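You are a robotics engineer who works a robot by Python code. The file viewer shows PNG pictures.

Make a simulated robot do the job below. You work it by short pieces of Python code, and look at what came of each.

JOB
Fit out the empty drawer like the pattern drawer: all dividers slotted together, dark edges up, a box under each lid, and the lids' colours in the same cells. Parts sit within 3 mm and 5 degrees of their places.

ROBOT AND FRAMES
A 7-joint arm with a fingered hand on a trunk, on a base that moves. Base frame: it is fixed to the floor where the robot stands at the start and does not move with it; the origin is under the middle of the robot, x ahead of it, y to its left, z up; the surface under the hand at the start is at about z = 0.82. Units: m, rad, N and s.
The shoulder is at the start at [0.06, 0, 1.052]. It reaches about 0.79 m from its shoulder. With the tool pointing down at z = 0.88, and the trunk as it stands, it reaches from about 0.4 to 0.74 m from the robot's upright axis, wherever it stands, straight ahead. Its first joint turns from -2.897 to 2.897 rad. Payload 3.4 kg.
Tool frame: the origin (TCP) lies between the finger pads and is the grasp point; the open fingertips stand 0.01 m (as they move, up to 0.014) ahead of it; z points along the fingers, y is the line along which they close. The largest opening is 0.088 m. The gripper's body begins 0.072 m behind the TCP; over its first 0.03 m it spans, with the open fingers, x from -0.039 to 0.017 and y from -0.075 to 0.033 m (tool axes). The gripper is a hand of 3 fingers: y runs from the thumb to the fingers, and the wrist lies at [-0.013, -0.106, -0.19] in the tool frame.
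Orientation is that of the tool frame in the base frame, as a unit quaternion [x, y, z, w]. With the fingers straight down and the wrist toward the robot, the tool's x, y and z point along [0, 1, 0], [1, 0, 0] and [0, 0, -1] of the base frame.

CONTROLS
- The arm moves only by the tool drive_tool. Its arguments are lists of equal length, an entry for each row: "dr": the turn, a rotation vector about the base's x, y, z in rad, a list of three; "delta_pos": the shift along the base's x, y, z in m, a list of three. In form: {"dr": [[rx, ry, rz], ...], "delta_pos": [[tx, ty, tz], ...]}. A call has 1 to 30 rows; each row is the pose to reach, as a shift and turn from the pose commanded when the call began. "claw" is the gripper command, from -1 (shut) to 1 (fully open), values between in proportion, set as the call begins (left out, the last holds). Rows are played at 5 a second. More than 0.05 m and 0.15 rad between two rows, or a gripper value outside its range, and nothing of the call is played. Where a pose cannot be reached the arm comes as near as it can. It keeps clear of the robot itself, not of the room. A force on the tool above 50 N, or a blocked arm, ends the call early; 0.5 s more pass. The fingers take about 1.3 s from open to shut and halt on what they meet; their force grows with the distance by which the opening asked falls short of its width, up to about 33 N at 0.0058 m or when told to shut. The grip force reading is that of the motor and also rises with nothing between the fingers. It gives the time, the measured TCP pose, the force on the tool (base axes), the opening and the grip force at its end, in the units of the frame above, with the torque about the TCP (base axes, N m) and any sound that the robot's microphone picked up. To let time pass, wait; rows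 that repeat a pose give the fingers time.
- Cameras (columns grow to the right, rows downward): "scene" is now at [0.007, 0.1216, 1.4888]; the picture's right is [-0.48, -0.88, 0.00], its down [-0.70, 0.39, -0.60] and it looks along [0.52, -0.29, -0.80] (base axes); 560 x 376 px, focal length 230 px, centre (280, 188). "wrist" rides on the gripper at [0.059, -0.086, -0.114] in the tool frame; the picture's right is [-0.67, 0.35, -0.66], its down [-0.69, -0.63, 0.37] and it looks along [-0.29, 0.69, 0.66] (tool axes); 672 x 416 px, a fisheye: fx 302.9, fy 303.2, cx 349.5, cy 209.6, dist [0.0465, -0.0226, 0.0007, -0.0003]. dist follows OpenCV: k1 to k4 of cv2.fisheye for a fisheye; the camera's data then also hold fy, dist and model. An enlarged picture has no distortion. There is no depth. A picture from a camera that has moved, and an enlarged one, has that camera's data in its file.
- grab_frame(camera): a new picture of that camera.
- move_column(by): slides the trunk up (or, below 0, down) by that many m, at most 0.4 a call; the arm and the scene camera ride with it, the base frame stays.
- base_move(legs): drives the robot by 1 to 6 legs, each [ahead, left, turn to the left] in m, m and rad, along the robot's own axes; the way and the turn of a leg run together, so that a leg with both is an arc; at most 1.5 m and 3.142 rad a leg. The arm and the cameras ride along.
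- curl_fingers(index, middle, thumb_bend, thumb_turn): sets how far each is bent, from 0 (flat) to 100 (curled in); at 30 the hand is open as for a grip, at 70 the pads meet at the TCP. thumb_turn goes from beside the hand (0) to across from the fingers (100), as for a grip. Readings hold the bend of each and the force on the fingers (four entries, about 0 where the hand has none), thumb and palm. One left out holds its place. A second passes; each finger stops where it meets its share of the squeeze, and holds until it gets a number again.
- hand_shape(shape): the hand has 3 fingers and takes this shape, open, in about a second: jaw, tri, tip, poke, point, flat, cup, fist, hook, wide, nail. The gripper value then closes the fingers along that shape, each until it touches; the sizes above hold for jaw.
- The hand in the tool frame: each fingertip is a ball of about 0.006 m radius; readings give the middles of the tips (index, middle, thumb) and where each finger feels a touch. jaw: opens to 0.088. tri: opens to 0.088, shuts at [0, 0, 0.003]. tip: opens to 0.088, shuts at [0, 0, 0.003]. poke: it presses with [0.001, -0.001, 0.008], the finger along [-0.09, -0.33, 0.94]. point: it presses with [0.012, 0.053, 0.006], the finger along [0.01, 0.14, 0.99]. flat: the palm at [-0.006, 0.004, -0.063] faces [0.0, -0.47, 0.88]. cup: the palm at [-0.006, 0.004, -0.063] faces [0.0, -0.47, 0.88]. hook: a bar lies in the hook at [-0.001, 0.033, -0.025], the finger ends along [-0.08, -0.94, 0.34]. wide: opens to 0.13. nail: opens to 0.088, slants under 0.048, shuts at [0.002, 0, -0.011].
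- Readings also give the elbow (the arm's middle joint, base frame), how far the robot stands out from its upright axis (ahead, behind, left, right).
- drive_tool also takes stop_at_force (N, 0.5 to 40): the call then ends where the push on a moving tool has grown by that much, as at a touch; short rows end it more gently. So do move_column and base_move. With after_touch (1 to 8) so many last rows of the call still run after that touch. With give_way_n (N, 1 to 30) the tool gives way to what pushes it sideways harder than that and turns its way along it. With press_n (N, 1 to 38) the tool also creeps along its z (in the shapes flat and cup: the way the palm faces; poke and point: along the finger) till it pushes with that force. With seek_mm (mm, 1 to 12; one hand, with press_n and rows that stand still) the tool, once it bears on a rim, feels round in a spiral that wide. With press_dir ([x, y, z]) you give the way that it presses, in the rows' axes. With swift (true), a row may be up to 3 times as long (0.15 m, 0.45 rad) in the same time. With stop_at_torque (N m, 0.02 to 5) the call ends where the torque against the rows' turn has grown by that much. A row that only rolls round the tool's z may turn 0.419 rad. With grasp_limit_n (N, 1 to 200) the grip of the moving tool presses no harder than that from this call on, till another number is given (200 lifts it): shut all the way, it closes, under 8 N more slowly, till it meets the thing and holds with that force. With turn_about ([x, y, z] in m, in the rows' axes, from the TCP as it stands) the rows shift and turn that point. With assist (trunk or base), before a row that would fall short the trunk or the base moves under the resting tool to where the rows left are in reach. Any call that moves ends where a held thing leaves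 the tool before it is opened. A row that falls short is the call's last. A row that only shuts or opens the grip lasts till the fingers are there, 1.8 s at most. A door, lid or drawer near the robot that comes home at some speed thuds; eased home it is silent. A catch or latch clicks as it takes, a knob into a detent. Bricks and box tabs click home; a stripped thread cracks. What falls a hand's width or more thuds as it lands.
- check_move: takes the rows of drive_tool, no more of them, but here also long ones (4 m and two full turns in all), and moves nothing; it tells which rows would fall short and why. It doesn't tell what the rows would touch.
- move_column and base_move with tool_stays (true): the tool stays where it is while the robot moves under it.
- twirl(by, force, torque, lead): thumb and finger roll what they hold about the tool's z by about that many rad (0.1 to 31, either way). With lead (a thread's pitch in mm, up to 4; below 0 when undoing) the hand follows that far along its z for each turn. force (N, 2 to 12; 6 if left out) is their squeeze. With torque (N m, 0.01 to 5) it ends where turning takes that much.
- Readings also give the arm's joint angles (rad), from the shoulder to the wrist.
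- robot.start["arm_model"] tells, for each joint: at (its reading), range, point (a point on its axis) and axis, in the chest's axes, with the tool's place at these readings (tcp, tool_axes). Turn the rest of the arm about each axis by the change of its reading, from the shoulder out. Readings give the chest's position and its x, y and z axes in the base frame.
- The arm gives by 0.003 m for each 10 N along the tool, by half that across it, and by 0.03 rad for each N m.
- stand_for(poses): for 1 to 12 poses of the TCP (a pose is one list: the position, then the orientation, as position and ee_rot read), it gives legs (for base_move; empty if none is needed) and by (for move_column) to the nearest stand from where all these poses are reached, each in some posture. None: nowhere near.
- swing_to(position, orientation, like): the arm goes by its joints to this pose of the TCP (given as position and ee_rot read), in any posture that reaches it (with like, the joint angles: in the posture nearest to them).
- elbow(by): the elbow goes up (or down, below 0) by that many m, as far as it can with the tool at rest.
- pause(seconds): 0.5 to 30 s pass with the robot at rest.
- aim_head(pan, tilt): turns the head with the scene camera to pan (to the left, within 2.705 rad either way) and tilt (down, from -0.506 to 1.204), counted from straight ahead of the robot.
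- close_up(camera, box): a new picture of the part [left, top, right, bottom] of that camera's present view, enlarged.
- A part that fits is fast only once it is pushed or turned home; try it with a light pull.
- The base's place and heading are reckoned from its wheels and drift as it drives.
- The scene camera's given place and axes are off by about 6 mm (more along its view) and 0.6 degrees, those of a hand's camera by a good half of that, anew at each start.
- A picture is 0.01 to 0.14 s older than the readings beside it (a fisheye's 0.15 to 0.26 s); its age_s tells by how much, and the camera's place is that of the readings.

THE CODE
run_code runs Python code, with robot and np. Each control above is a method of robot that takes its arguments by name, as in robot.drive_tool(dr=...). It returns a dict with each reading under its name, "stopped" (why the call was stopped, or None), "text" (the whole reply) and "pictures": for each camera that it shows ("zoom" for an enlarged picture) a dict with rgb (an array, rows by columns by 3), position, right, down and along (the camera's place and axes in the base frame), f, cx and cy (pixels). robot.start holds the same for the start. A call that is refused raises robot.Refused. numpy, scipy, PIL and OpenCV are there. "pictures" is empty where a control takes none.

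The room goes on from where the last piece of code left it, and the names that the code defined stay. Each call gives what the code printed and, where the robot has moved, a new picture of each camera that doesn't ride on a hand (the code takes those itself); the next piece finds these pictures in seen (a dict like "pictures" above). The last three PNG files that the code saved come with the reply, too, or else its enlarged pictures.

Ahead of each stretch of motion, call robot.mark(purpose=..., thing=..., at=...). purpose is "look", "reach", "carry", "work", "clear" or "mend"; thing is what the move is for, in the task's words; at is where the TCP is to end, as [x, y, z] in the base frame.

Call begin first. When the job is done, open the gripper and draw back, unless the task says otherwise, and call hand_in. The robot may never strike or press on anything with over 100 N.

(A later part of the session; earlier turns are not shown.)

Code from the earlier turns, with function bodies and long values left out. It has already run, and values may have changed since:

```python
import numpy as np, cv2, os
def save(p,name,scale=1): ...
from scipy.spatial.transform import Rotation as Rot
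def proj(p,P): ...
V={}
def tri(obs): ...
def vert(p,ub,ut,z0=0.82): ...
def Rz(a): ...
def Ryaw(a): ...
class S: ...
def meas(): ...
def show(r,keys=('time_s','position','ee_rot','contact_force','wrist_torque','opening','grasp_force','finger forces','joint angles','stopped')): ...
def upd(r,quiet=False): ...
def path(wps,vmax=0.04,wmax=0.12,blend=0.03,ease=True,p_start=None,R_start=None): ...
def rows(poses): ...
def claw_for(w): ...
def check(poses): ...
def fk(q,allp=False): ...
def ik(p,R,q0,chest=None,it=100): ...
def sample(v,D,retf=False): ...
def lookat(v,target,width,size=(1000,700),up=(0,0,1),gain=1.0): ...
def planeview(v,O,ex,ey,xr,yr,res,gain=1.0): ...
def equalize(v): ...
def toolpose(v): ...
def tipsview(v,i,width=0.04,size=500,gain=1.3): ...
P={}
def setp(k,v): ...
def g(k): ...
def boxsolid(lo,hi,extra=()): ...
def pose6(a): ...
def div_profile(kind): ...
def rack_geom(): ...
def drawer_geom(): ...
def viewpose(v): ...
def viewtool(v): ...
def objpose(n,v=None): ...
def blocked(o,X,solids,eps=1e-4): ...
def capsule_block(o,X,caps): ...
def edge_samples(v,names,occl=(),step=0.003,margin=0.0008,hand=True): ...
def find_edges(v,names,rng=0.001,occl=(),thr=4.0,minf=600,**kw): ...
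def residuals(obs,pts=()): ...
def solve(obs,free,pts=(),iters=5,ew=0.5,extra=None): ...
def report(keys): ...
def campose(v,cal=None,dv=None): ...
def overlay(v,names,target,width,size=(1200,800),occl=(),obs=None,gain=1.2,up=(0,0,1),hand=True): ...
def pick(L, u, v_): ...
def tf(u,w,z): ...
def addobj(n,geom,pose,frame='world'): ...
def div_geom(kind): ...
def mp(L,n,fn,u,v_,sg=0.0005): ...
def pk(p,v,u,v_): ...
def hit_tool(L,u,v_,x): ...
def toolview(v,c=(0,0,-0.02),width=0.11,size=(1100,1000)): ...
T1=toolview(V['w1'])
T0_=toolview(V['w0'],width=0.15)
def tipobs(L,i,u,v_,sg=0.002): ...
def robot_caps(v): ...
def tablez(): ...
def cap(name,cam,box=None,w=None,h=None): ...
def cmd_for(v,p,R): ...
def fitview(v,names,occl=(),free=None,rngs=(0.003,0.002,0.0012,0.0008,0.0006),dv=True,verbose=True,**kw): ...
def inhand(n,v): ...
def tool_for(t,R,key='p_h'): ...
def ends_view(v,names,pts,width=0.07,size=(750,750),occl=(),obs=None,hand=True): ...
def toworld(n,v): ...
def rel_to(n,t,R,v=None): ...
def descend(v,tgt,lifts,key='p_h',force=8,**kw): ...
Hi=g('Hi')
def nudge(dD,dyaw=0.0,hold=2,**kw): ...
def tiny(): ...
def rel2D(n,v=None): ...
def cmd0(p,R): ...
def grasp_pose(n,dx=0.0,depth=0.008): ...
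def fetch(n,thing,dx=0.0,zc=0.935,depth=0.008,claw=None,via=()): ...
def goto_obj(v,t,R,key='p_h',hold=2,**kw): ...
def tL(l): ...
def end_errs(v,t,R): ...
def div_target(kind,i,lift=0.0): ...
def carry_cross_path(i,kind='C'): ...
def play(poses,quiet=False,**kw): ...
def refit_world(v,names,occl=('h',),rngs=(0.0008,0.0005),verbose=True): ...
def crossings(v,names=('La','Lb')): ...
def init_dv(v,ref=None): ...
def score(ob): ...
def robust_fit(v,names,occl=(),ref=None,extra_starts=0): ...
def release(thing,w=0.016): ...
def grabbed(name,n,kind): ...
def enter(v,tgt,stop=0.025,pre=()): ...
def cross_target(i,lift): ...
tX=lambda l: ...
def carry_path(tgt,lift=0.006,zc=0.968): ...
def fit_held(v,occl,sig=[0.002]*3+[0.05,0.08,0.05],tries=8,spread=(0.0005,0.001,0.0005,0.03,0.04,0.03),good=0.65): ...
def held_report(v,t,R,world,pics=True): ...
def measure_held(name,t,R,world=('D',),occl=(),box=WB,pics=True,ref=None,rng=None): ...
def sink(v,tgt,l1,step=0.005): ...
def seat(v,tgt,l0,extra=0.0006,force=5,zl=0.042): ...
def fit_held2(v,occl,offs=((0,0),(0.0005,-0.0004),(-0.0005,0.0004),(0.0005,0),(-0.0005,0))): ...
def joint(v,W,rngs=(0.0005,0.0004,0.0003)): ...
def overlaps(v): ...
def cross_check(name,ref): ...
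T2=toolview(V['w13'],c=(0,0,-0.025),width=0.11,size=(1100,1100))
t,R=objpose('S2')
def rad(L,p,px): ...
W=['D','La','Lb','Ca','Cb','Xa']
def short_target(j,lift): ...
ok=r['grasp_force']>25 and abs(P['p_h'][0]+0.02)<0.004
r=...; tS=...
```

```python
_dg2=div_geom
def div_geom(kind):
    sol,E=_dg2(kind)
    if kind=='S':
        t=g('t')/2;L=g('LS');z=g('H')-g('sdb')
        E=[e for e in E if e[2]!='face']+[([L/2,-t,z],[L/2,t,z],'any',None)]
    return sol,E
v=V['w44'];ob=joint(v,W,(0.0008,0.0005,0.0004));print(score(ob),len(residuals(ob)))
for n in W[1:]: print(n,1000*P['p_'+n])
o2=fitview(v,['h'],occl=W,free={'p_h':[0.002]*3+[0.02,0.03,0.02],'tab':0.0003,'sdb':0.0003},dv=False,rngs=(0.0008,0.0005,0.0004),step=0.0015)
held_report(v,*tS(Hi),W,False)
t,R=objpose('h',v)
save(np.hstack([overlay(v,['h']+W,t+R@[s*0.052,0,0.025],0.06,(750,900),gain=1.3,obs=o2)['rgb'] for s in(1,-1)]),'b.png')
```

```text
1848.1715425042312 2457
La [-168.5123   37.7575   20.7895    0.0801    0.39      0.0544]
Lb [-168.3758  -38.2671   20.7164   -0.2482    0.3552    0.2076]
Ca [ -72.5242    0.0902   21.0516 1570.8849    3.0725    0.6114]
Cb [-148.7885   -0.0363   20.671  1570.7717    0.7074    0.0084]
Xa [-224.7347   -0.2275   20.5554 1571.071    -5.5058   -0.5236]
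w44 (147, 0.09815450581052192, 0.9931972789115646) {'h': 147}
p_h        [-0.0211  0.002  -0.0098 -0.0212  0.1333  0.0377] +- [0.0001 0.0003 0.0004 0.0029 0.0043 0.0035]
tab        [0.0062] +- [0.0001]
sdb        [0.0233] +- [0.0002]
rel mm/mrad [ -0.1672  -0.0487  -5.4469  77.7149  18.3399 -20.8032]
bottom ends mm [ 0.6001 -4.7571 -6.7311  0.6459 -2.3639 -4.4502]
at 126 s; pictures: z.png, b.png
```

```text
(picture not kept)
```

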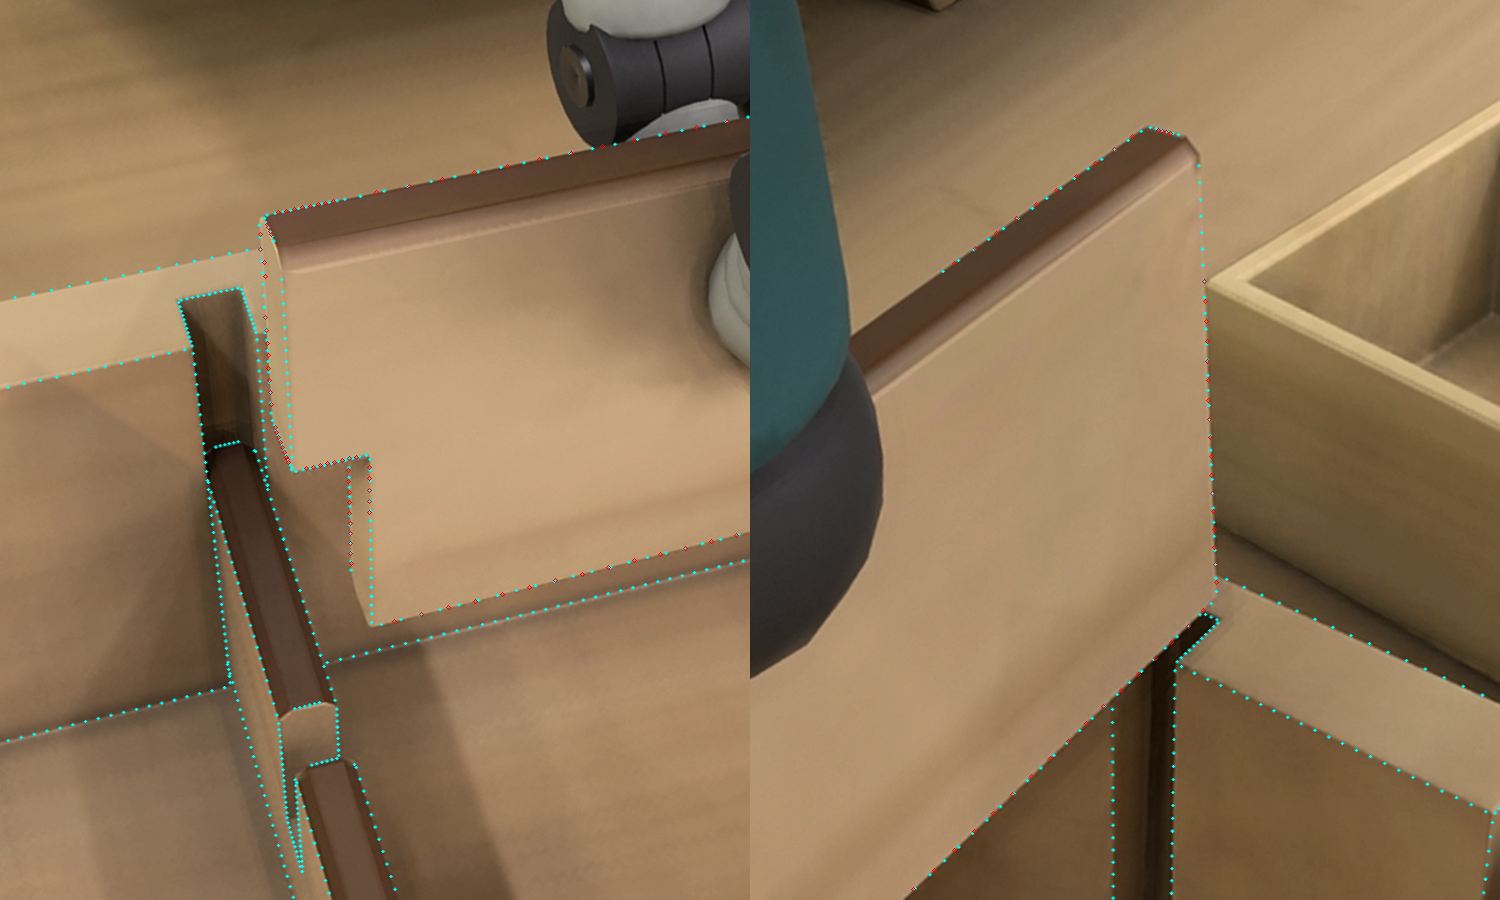

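```python
def fit_held_S(v,occl):
    p0=P['p_h'].copy();res=[];o,_=viewtool(v);c,_=viewpose(v);R=viewtool(v)[1];d=-R.T@(c-o);d/=np.linalg.norm(d)
    for k in(0,0.001,-0.001):
        P['p_h'][:]=p0+np.r_[d*k,0,0,0]
        o2=fitview(v,['h'],occl=occl,free={'p_h':[0.002]*3+[0.02,0.03,0.02]},dv=False,rngs=(0.0007,0.0005,0.0004),verbose=False,step=0.0012);res.append((score(o2),P['p_h'].copy(),o2))
    b=max(res,key=lambda x:x[0]);P['p_h'][:]=b[1];print('heldS',[round(x[0]) for x in res],len(residuals(b[2])),P['p_h']);return b[2]
def measure_S(name,tgt,l,ref,W):
    v=cap(name,'wrist',[100,0,520,416],112,112)
    fit_held(v,[],tries=2);P['dv_'+name][:]=init_dv(v,ref)
    fitview(v,W,occl=['h'],rngs=(0.002,0.0012),verbose=False)
    ob=fitview(v,W,occl=['h'],free={'p_'+n:[0.0005,0.0005,0.0002,0.002,0.01,0.0005] for n in W[1:]},rngs=(0.0008,0.0005,0.0004),verbose=False,step=0.002)
    print('world',round(score(ob)),len(residuals(ob)),'Xa',1000*P['p_Xa'])
    o2=fit_held_S(v,W);t,R=tgt(l);held_report(v,t,R,W,False)
    a,A_=objpose('h',v);q=np.array([g('LS')/2-0.003,0,g('H')-g('sdb')]);v['tab']=R.T@(a+A_@q-t)-q;print('tab mm',1000*v['tab'])
    o,Rt=viewtool(v);print('true-cmd',1000*(o-v['cmd'][0]),1000*Rot.from_matrix(Rt@v['cmd'][1].T).as_rotvec())
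    save(np.hstack([lookat(v,a+A_@q,0.04,(500,800),gain=1.5)['rgb'],overlay(v,['h']+W,a+A_@q,0.04,(500,800),gain=1.5)['rgb'],overlay(v,['h']+W,a+A_@[-0.055,0,0.03],0.05,(500,800),gain=1.5)['rgb']]),'b.png');return v
r=goto_obj(V['w44'],*tS(Hi+0.0025),wmax=0.05)
v=measure_S('w45',tS,Hi,V['w44'],W)
e=end_errs(v,*tS(Hi))
if abs(e[1,1])<0.0012 and e[1,2]<-0.0005:
    r=enter(v,tS,stop=0.0255);print(r.get('mean force'),r['finger forces'])
    v=measure_S('w46',tS,0.0255,V['w45'],W)
```

```text
time_s 127.5 | position [0.3512, -0.4521, 0.9347] | ee_rot [0.823, 0.565, 0.023, 0.064] | contact_force [-0.3, 0.5, -0.3] | wrist_torque [-0.03, -0.01, -0.01] | opening 0.0009 | grasp_force 33.6 | finger forces [21.0, 9.8, 0.0, 0.0, 30.9, 0.0] | joint angles [1.442, 0.583, 0.333, 1.604, 0.754, 0.531, -1.433] | stopped None
held 1 83 98 0.154 [-0.0211  0.0018 -0.0098 -0.0231  0.1285  0.0368]
world 879 1278 Xa [-224.8326   -0.2368   20.5895 1570.0763   -2.8813   -0.5164]
heldS [164, 164, 165] 190 [-0.0211  0.0018 -0.0098 -0.0231  0.1282  0.0369]
rel mm/mrad [-0.0027  0.8446 -2.6896 -6.4848  1.0859 -5.6641]
bottom ends mm [ 0.0461  0.7992 -2.7542  0.0481  1.4751 -2.6269]
tab mm [ 0.0205  0.6655 -2.7505]
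true-cmd [ 2.5423 -0.4684 -0.367 ] [ 7.0679  0.3856 -1.7529]
at 128 s; pictures: scene, z.png, b.png
```

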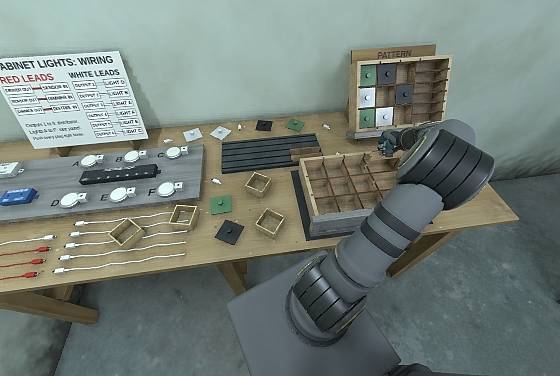

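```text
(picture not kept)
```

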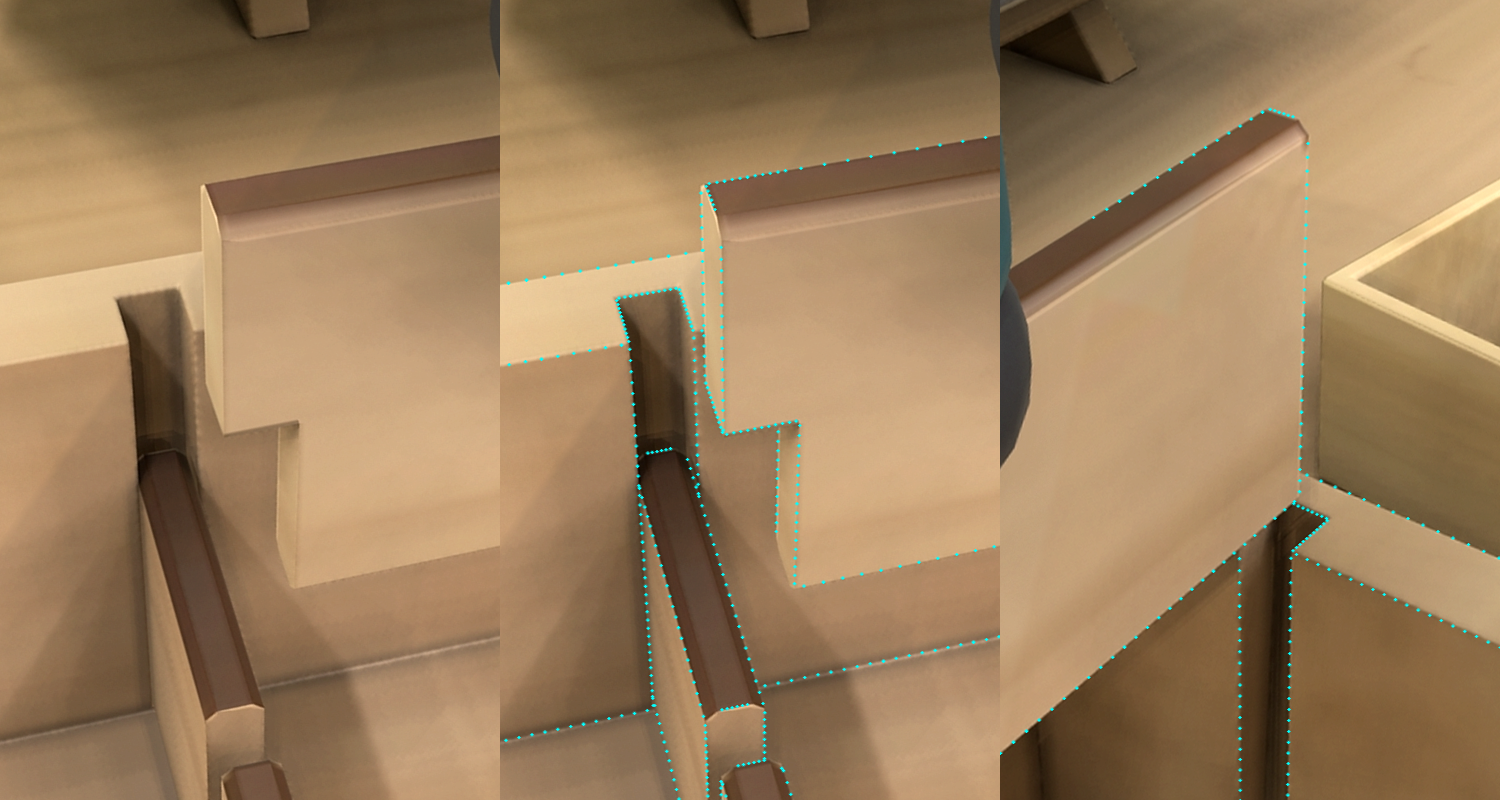

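```python
def start_in(v,tgt):
    return descend(v,tgt,[Hi+0.002,Hi+0.001,Hi-0.002,Hi-0.005,Hi-0.005,Hi-0.005],force=6)
r=start_in(V['w45'],tS)
v=measure_S('w46',tS,Hi-0.005,V['w45'],W)
e=end_errs(v,*tS(Hi-0.005))
def sinkS(v,tgt,l0,l1):
    ls=list(np.arange(l0-0.003,l1+0.002,-0.005))+[l1]*3
    return descend(v,tgt,ls,force=5)
if abs(e[1,2])<0.0025 and abs(e[1,1])<0.001:
    r=sinkS(v,tS,Hi-0.005,0.025);print(r.get('mean force'),r['finger forces'])
    v=measure_S('w47',tS,0.025,V['w46'],W)
```

```text
time_s 129.1 | position [0.3491, -0.4507, 0.926] | ee_rot [0.823, 0.565, 0.023, 0.064] | contact_force [-0.4, 0.1, 0.4] | wrist_torque [0.0, 0.02, -0.04] | opening 0.0009 | grasp_force 33.1 | finger forces [21.1, 9.7, 0.0, 0.1, 30.8, 0.1] | joint angles [1.452, 0.599, 0.342, 1.611, 0.766, 0.515, -1.459] | stopped None
held 1 81 99 0.16 [-0.021   0.0017 -0.0098 -0.0216  0.1252  0.0357]
world 892 1282 Xa [-224.8698   -0.2333   20.6245 1569.8374   -2.0968   -0.5022]
heldS [160, 159, 160] 187 [-0.021   0.0017 -0.0098 -0.0213  0.1255  0.0352]
rel mm/mrad [ 0.2239 -0.5789  0.6577 -8.9774  0.628  -4.0451]
bottom ends mm [ 0.2526 -0.4151  0.6195  0.2536  0.0676  0.6922]
tab mm [ 0.2376 -0.6117  0.6222]
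true-cmd [ 2.0776 -0.097  -0.948 ] [ 6.8366 -6.1743  4.0986]
time_s 131.3 | position [0.3501, -0.4521, 0.893] | ee_rot [0.824, 0.563, 0.017, 0.06] | contact_force [-0.7, -0.3, -0.9] | wrist_torque [0.03, -0.03, 0.02] | opening 0.0009 | grasp_force 32.7 | finger forces [21.1, 9.8, 0.0, 0.0, 30.7, 0.1] | joint angles [1.457, 0.672, 0.363, 1.618, 0.778, 0.442, -1.515] | stopped None
[-0.27, -0.06, -0.03] [21.1, 9.8, 0.0, 0.0, 30.7, 0.1]
held 1 66 95 0.249 [-0.0209  0.0031 -0.0082 -0.0187  0.1381  0.0311]
world 819 1193 Xa [-224.9079   -0.2606   20.6188 1569.7925   -1.1098   -0.4999]
heldS [119, 120, 130] 155 [-0.0207  0.0018 -0.0096 -0.0137  0.1259  0.0254]
rel mm/mrad [  0.9644   0.9108  -0.4955   6.9036 -14.1871   9.7182]
bottom ends mm [ 0.3169  1.1727  0.3468  0.3345  0.0197 -1.349 ]
tab mm [0.6464 1.3058 0.3071]
true-cmd [ 2.9256  0.194  -0.3628] [4.1299 1.9234 2.6456]
at 131 s; pictures: scene, z.png, b.png
```

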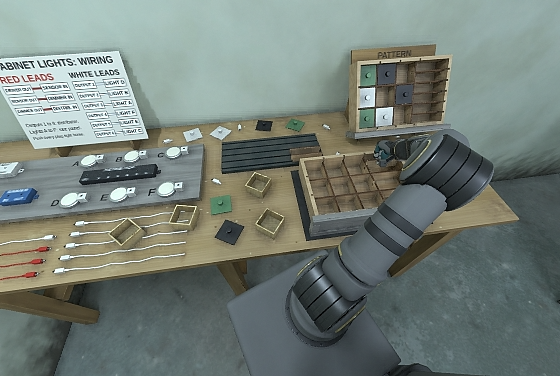

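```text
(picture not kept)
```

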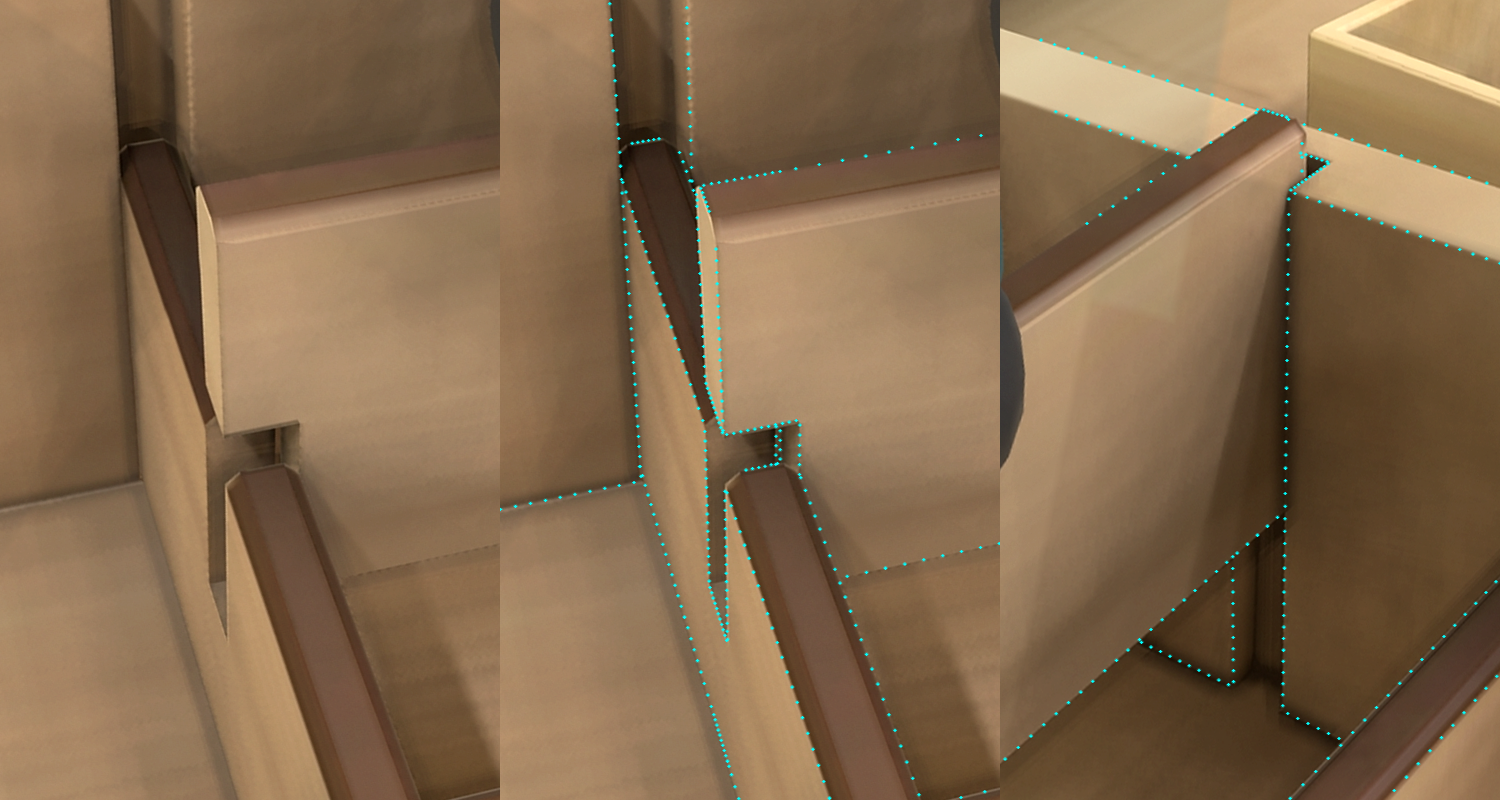

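```python
def sweep(v,tgt,l0,pre=0.0012,over=0.0009):
    t,R=tgt(0);e=v['tab'];gap=l0-e[2]-0.0217;k=0.7;sg=np.sign(e[1]) if abs(e[1])>0.0002 else 1
    y0=sg*max(abs(e[1]),0.0007)-e[1];y1=-e[1]-sg*over;y2=-e[1]-sg*0.0002;dx=-e[0]*0.8
    n=max(3,int(np.ceil(abs(y1-y0)/0.0005)))
    seq=[(y0,gap*0.6),(y0,gap+pre*0.7)]+[(y0+(y1-y0)*(i+1)/n,gap+pre) for i in range(n)]+[(y1,gap+pre+0.001),(y2,gap+0.004),(y2,gap+0.006),(y2,gap+0.006),(y2,gap+0.006)]
    r=play([(S.p+R@[dx,k*y,z],S.R) for y,z in seq],stop_at_force=5);return r,0.0217-0.006
r,l=sweep(V['w47'],tS,0.025);print(r.get('mean force'),r['finger forces'])
v=measure_S('w48',tS,l,V['w47'],W)
```

```text
time_s 133.9 | position [0.3497, -0.4531, 0.8828] | ee_rot [0.824, 0.563, 0.017, 0.06] | contact_force [1.8, -1.1, 0.2] | wrist_torque [-0.01, -0.01, 0.05] | opening 0.0008 | grasp_force 33.7 | finger forces [21.3, 10.8, 0.0, 0.0, 30.2, 0.1] | joint angles [1.471, 0.695, 0.377, 1.621, 0.789, 0.424, -1.543] | stopped None
[2.07, -0.62, 0.07] [21.3, 10.8, 0.0, 0.0, 30.2, 0.1]
held 1 57 73 0.184 [-0.0205  0.0018 -0.0102 -0.0278  0.1224  0.0174]
world 823 1174 Xa [-224.9773   -0.5513   20.6703 1569.6184    0.3542   -0.4859]
heldS [112, 111, 112] 120 [-0.0206  0.0018 -0.0101 -0.0273  0.1225  0.0166]
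rel mm/mrad [  0.3281  -0.1448  -1.2599   4.1244 -24.4554  -1.4633]
bottom ends mm [-0.7935 -0.4204  0.1841 -0.7577 -0.2399 -2.7316]
tab mm [-0.224  -0.3204  0.1179]
true-cmd [ 2.6918 -0.0861 -0.4175] [4.3637 2.0704 3.3431]
at 134 s; pictures: scene, z.png, b.png
```

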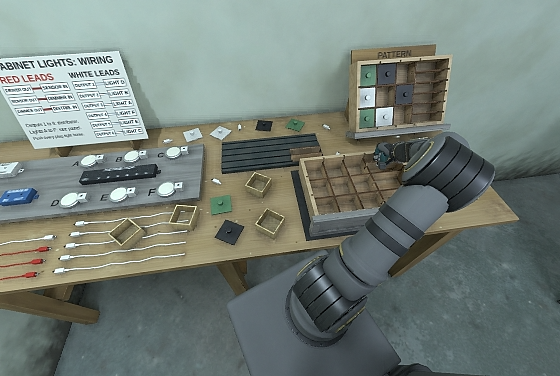

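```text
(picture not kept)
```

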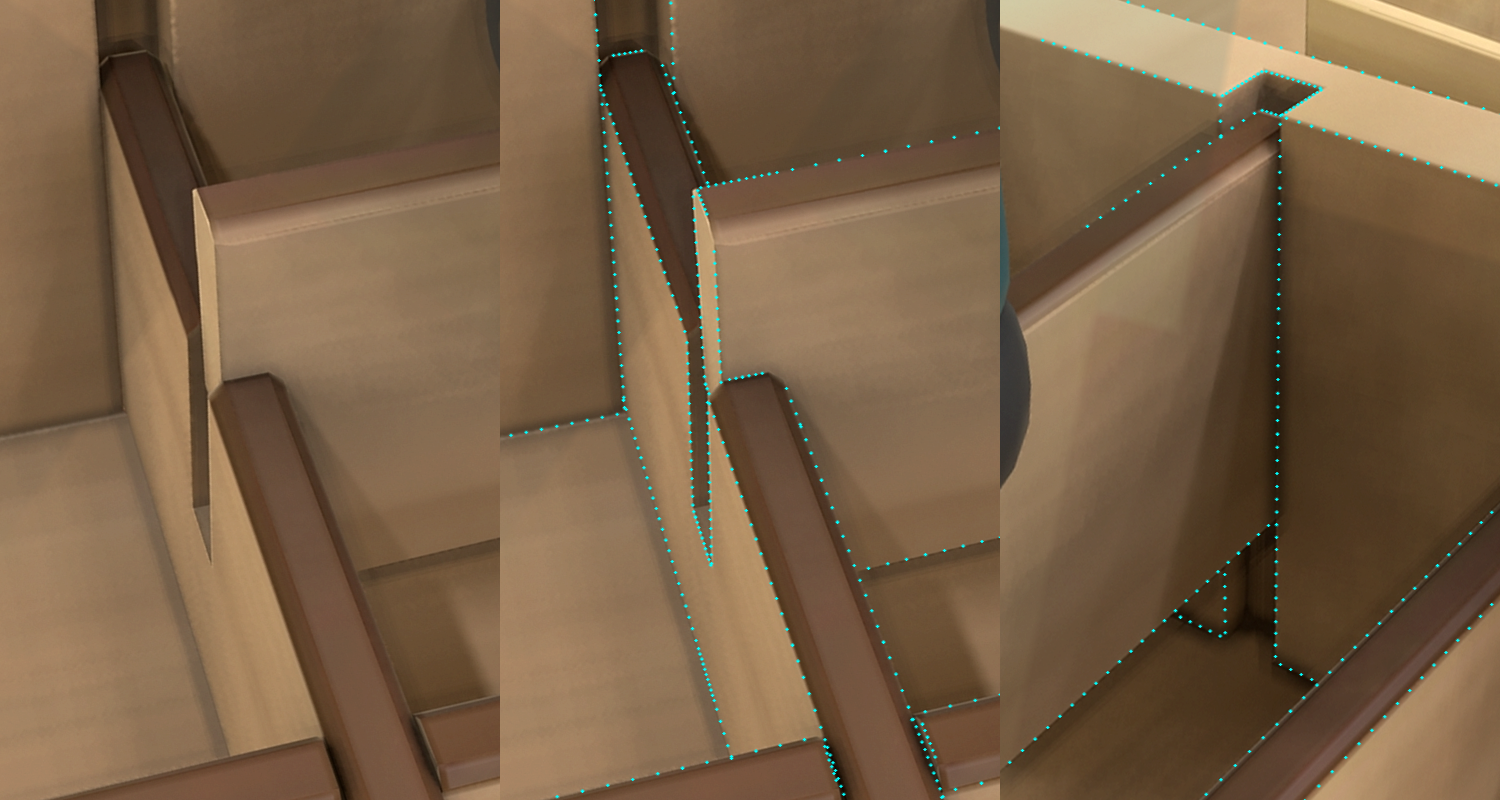

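```python
def finishS(v,tgt,f):
    t,R=tgt(0);o,_=viewtool(v);a,A_=objpose('h',v);q=np.array([-P['p_h'][0],0,0.01]);e=R.T@(a+A_@q-t)-q;l=-e[2]
    fy=float(np.array(f)@R[:,1]);dy=np.clip(fy/3000,-0.001,0.001);dx=-v['tab'][0]+0.0005;print(l,fy,dy,dx)
    ls=list(np.arange(l-0.003,0.003,-0.004))+[0.002,0.0003,-0.0007,-0.0007,-0.0007]
    return play([(S.p+R@[dx,dy,l-x],S.R) for x in ls],stop_at_force=6)
r=finishS(V['w48'],tS,r['mean force']);print(r.get('mean force'),r['finger forces'])
v=measure_S('w49',tS,0,V['w48'],W);save(v['full'],'a.png',1.4)
```

```text
0.016460017217729377 2.1575946743712704 0.0007191982247904235 0.000723953451415515
time_s 135.7 | position [0.3504, -0.4525, 0.8665] | ee_rot [0.824, 0.563, 0.018, 0.061] | contact_force [-1.9, 0.4, 2.6] | wrist_torque [-0.03, -0.14, 0.02] | opening 0.0008 | grasp_force 33.3 | finger forces [21.1, 13.4, 0.0, 0.0, 31.5, 0.0] | joint angles [1.492, 0.742, 0.407, 1.623, 0.806, 0.386, -1.593] | stopped None
[-2.29, 0.59, 2.81] [21.1, 13.4, 0.0, 0.0, 31.5, 0.0]
held 1 67 86 0.2 [-0.0211  0.0034 -0.0078 -0.0278  0.1404  0.0462]
world 781 1094 Xa [-225.0021   -0.3211   20.7366 1569.531     0.5658   -0.4792]
heldS [81, 83, 111] 122 [-0.021   0.0028 -0.0084 -0.0256  0.1341  0.044 ]
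rel mm/mrad [ 0.512   1.2371  1.1709 11.1361  2.8857 -1.7115]
bottom ends mm [0.6414 0.6333 0.9953 0.6421 0.8355 1.3406]
tab mm [0.5746 0.8974 1.0055]
true-cmd [2.4437 0.0068 0.1522] [ 2.647  -2.2014  1.938 ]
at 136 s; pictures: scene, z.png, b.png, a.png
```

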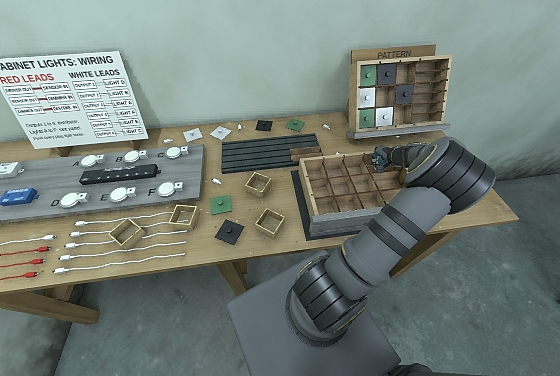

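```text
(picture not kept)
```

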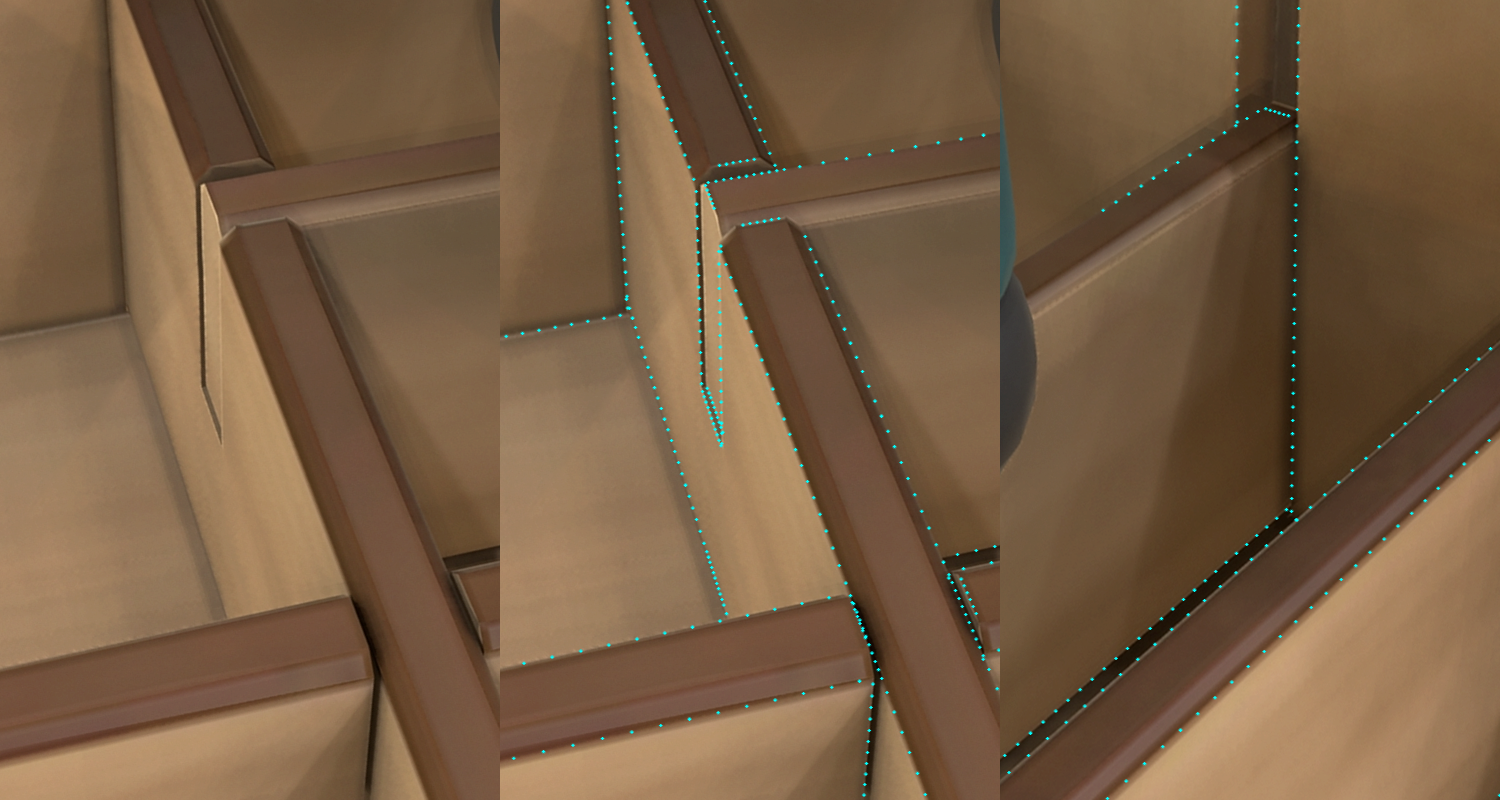

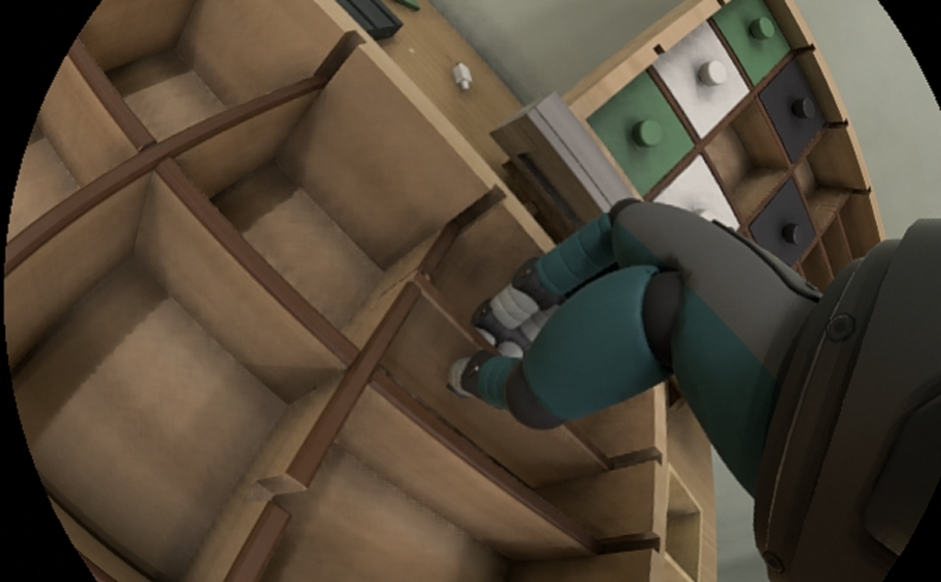

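```python
t,R=tS(0);addobj('Sa',lambda:div_geom('S'),np.zeros(6),'D');P['p_Sa'][:]=[-0.2250+0.003-0.0005-g('LS')/2,0.0759,0.0207,0,0,0]
def lean(ang,z=0.003):
    """roll the hand about the fingertips; ang>0 leans its body toward tool -y"""
    dR=Rot.from_rotvec(-S.R[:,0]*ang).as_matrix();piv=S.p+S.R@[0,0,z];return piv+dR@(S.p-piv),dR@S.R
p_,R_=lean(0.07);print((R_@[0,0,-0.03]-S.R@[0,0,-0.03])@R)
robot.mark(purpose='clear',thing='first short divider',at=[float(x) for x in S.p+[0,0,0.06]])
r=play([(p_,R_)])
p_,R_=lean(0.05);r=play([(p_+[0,0,0.002],R_)],claw=claw_for(0.011));print(r['fingertips'])
v=cap('w50','wrist',[200,150,480,416]);save(v['full'],'a.png',1.4)
```

```text
[ 0.     -0.0021  0.0003]
time_s 136.4 | position [0.3506, -0.4525, 0.8666] | ee_rot [0.822, 0.561, 0.035, 0.087] | contact_force [-1.1, 0.1, 3.2] | wrist_torque [0.01, 0.05, 0.03] | opening 0.0007 | grasp_force 33.4 | finger forces [21.6, 10.2, 0.0, 0.0, 32.3, 0.1] | joint angles [1.607, 0.77, 0.529, 1.662, 0.881, 0.339, -1.733] | stopped None
time_s 137.1 | position [0.3509, -0.4514, 0.8674] | ee_rot [0.82, 0.559, 0.051, 0.107] | contact_force [0.1, -1.0, -0.3] | wrist_torque [-0.01, 0.01, -0.01] | opening 0.0083 | grasp_force 0.1 | finger forces [0.5, 0.1, 0.1, 0.1, 0.5, 0.0] | joint angles [1.712, 0.806, 0.639, 1.695, 0.939, 0.3, -1.857] | stopped None
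[[0.0052, 0.0068, 0.0035], [-0.0066, 0.0071, 0.003], [0.0007, -0.0112, 0.0027]]
at 137 s; pictures: scene, a.png
```

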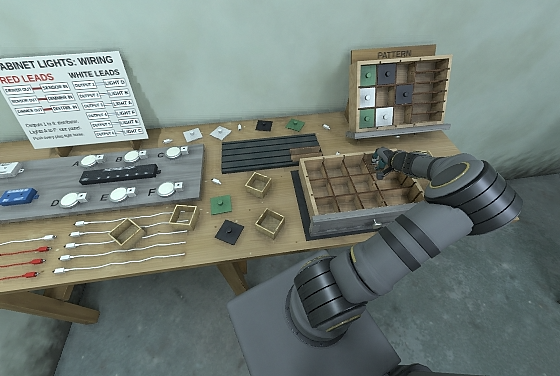

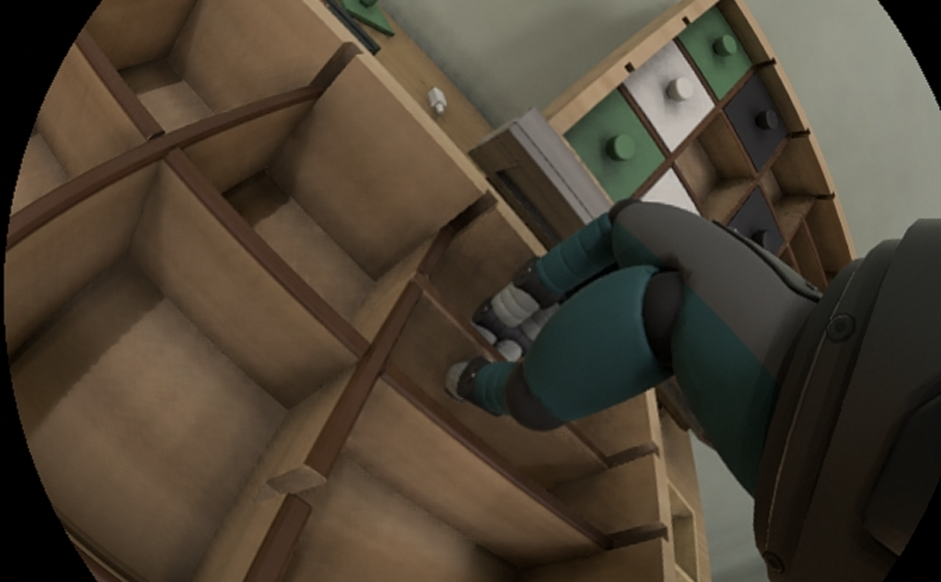

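```python
W=['D','La','Lb','Ca','Cb','Xa','Sa']
r=fetch('S2','second short divider',dx=0.02,claw=claw_for(0.017))
v=grabbed('w51','S2','S')
ok=r['grasp_force']>25 and abs(P['p_h'][0]+0.02)<0.004
if ok:
    P['p_h'][[1,3,4,5]]=[0.0015,-0.005,0.09,0.03]
    tS=lambda l:short_target(1,l)
    ps=carry_path(tS,lift=0.007,zc=0.955);c=check(ps);print(len(ps),c[:200])
    if c.startswith('every'):
        robot.mark(purpose='carry',thing='second short divider',at=[float(x) for x in tool_for(*tS(0))[0]])
        r=play(ps);print(r['touch'],r['fingertips'])
        v=measure_held('w52',*tS(Hi),world=W);fit_held_S(v,W);held_report(v,*tS(Hi),W);save(v['full'],'b.png',1.4)
```

```text
16 every row is in reach
fingertips at the last pose, as now bent (base frame): [[0.567, -0.255, 0.858], [0.564, -0.267, 0.858], [0.55, -0.253, 0.859]]
time_s 141.4 | position [0.5595, -0.2576, 0.8615] | ee_rot [0.822, 0.57, 0.001, -0.001] | contact_force [0.8, -0.2, -0.5] | wrist_torque [-0.01, -0.02, -0.01] | opening 0.0191 | grasp_force 0.2 | finger forces [0.0, 0.0, 0.0, 0.1, 0.0, 0.0] | joint angles [0.522, 0.728, -0.012, 1.536, 0.433, 0.265, -0.552] | stopped None
time_s 142.8 | position [0.5596, -0.2578, 0.8613] | ee_rot [0.822, 0.57, 0.001, -0.001] | contact_force [0.3, -0.6, -0.1] | wrist_torque [0.01, 0.01, -0.02] | opening 0.0018 | grasp_force 32.8 | finger forces [19.0, 10.8, 0.0, 0.0, 29.0, 0.0] | joint angles [0.522, 0.728, -0.012, 1.536, 0.433, 0.265, -0.552] | stopped None
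[[0.0047, 0.0014, 0.0034], [-0.0089, 0.0021, 0.0037], [-0.0001, -0.004, 0.0026]] [[0.005, 0.0041, 0.0037], [-0.0086, 0.0049, 0.003], [-0.0004, -0.0063, 0.0018]]
   start 198 0.287 [-0.0016 -0.0002  0.0002 -0.0003  0.0009  0.001 ]
   start 198 0.289 [-0.0016 -0.0002  0.0002 -0.0003  0.0009  0.001 ]
   start 198 0.287 [-0.0016 -0.0002  0.0002 -0.0003  0.0009  0.001 ]
[-0.0209  0.0009 -0.0086 -0.0087  0.0006 -0.003 ]
w51 (69, 0.36626653399011755, 0.9420289855072463) {'h': 69}
p_h        [-0.0212  0.0001 -0.0087 -0.0013 -0.0157  0.0067] +- [0.0001 0.0003 0.0004 0.0048 0.0141 0.0052]
18 every row is in reach
fingertips at the last pose, as now bent (base frame): [[0.284, -0.423, 0.936], [0.28, -0.436, 0.937], [0.272, -0.423, 0.936]]
time_s 147.1 | position [0.2775, -0.4267, 0.9388] | ee_rot [0.821, 0.57, 0.013, 0.044] | contact_force [0.2, 0.2, -0.3] | wrist_torque [-0.03, -0.01, 0.0] | opening 0.0004 | grasp_force 33.1 | finger forces [19.8, 12.1, 0.0, 0.0, 31.9, 0.1] | joint angles [1.395, 0.405, 0.091, 1.806, 0.941, 0.677, -1.655] | stopped None
[[0.0052, 0.0021, 0.0029], [-0.008, 0.002, 0.0022], [-0.0004, -0.0041, 0.0016]] [[0.004, 0.0052, 0.0031], [-0.008, 0.0039, 0.0035], [-0.0004, -0.0063, 0.0018]]
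held 1 83 105 0.152 [-0.0214  0.0013 -0.009  -0.0122  0.0752  0.0259]
   start 980 0.405 [ 0.0001 -0.      0.0002  0.0004 -0.0005 -0.0005]
   start 980 0.403 [ 0.0001 -0.      0.0002  0.0004 -0.0005 -0.0005]
   start 980 0.401 [ 0.0001 -0.      0.0002  0.0004 -0.0005 -0.0005]
held 1 84 104 0.132 [-0.0214  0.0013 -0.009  -0.0124  0.075   0.0262]
rel mm/mrad [ -0.6113  -0.898   -5.8173 -14.6344  -0.2935  -3.4514]
bottom ends mm [-0.6237 -0.4432 -5.8031 -0.623  -0.0319 -5.8411]
true-cmd [ 1.6038 -0.6247 -0.7461] [ 4.7457 -0.7826 -0.4706]
heldS [158, 157, 159] 197 [-0.0214  0.0013 -0.009  -0.0121  0.0749  0.0263]
rel mm/mrad [ -0.6153  -0.8904  -5.7978 -14.7446  -0.2008  -3.178 ]
bottom ends mm [-0.6236 -0.4144 -5.7894 -0.623  -0.0356 -5.8161]
at 147 s; pictures: scene, c.png, a.png, b.png
```

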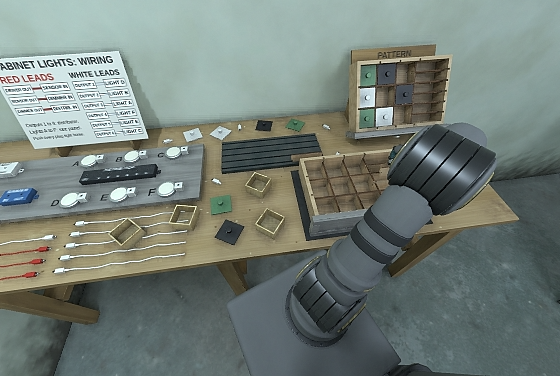

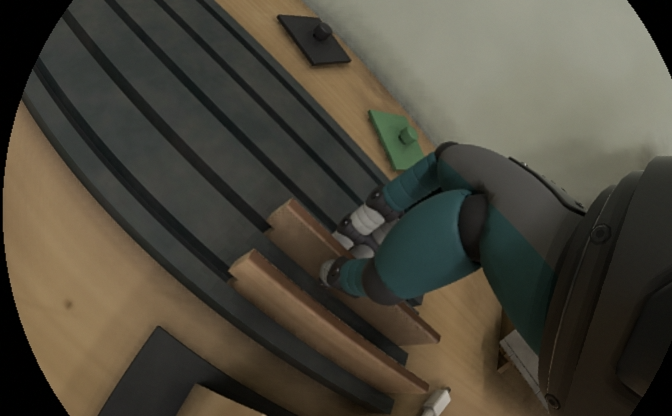

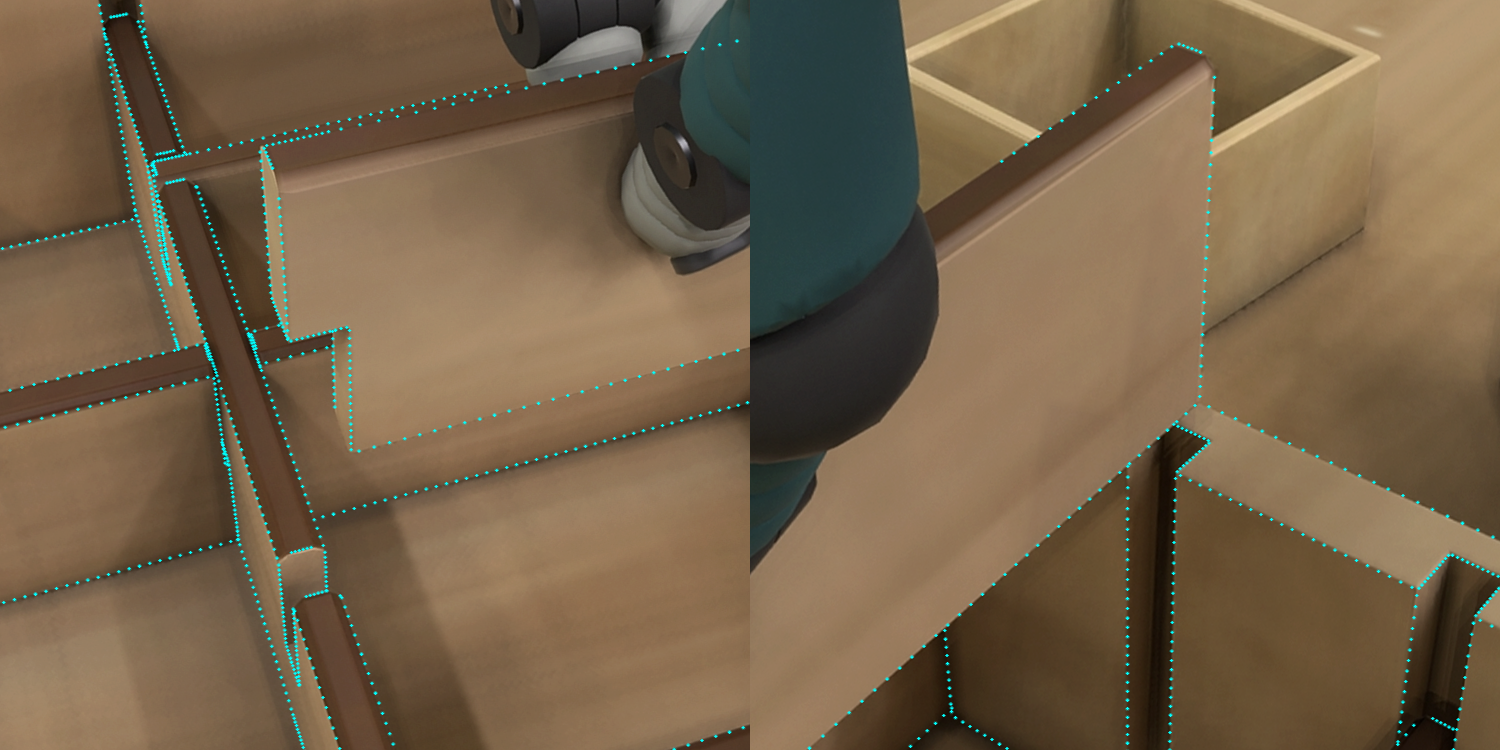

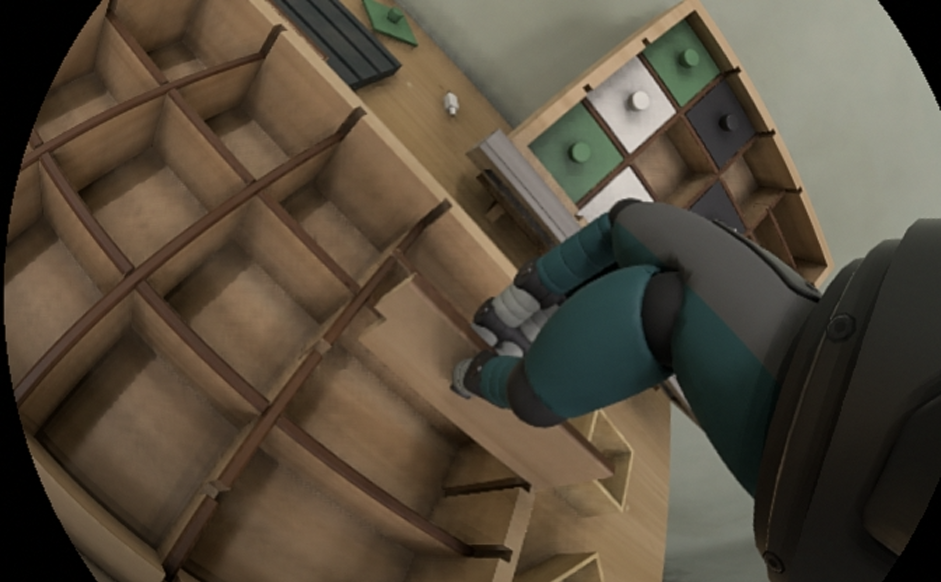

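```python
r=enter(V['w52'],tS,stop=0.025);print(r.get('mean force'),r['finger forces'])
def fit_held_S(v,occl,tight=False):
    p0=P['p_h'].copy();res=[];o,_=viewtool(v);c,_=viewpose(v);R=viewtool(v)[1];d=-R.T@(c-o);d/=np.linalg.norm(d)
    for k in((0,) if tight else(0,0.001,-0.001)):
        P['p_h'][:]=p0+np.r_[d*k,0,0,0]
        o2=fitview(v,['h'],occl=occl,free={'p_h':([0.0004,0.0003,0.0002] if tight else[0.002]*3)+[0.02,0.02,0.03]},dv=False,rngs=((0.0015,0.001) if tight else())+(0.0007,0.0005,0.0004),verbose=False,step=0.0012);res.append((score(o2),P['p_h'].copy(),o2))
    b=max(res,key=lambda x:x[0]);P['p_h'][:]=b[1];print('heldS',[round(x[0]) for x in res],len(residuals(b[2])),P['p_h']);return b[2]
def measure_S(name,tgt,l,ref,W):
    v=cap(name,'wrist',[100,0,520,416],112,112)
    P['dv_'+name][:]=init_dv(v,ref)
    fitview(v,W,occl=['h'],rngs=(0.002,0.0012),verbose=False)
    ob=fitview(v,W,occl=['h'],free={'p_'+n:[0.0005,0.0005,0.0002,0.002,0.01,0.0005] for n in W[1:] if n[0]!='S'},rngs=(0.0008,0.0005,0.0004),verbose=False,step=0.002)
    print('world',round(score(ob)),len(residuals(ob)),'Xa',1000*P['p_Xa'])
    if l>0.05: fit_held(v,W,tries=2)
    o2=fit_held_S(v,W,l<=0.05);t,R=tgt(l);held_report(v,t,R,W,False)
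    a,A_=objpose('h',v);q=np.array([g('LS')/2-0.003,0,g('H')-g('sdb')]);v['tab']=R.T@(a+A_@q-t)-q;print('tab mm',1000*v['tab'])
    o,Rt=viewtool(v);print('true-cmd',1000*(o-v['cmd'][0]),1000*Rot.from_matrix(Rt@v['cmd'][1].T).as_rotvec())
    save(np.hstack([lookat(v,a+A_@q,0.04,(500,800),gain=1.5)['rgb'],overlay(v,['h']+W,a+A_@q,0.04,(500,800),gain=1.5)['rgb'],overlay(v,['h']+W,a+A_@[-0.055,0,0.03],0.05,(500,800),gain=1.5)['rgb']]),'b.png');return v
v=measure_S('w53',tS,0.025,V['w52'],W)
```

```text
time_s 150.2 | position [0.2793, -0.4264, 0.8934] | ee_rot [0.821, 0.57, 0.01, 0.037] | contact_force [0.1, 0.3, -0.6] | wrist_torque [0.02, -0.03, 0.01] | opening 0.0 | grasp_force 33.1 | finger forces [19.5, 11.8, 0.0, 0.0, 31.0, 0.0] | joint angles [1.415, 0.506, 0.126, 1.826, 1.018, 0.595, -1.778] | stopped None
[0.47, -0.25, 0.27] [19.5, 11.8, 0.0, 0.0, 31.0, 0.0]
world 1226 1814 Xa [-224.8766   -0.4327   20.8508 1569.7737   -1.5384   -0.484 ]
heldS [125] 154 [-0.0211  0.0013 -0.009  -0.0029  0.0803  0.0098]
rel mm/mrad [  1.1261   0.4699  -0.4498   4.6613 -12.4632   7.3622]
bottom ends mm [ 0.5582  0.6947  0.2904  0.5707 -0.1797 -1.1979]
tab mm [0.8479 0.7822 0.255 ]
true-cmd [ 2.2504  0.1985 -0.2554] [ 7.6325 -2.3966  3.0118]
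at 150 s; pictures: scene, z.png, b.png
```

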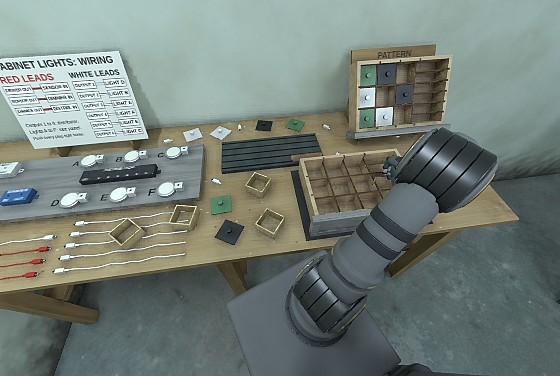

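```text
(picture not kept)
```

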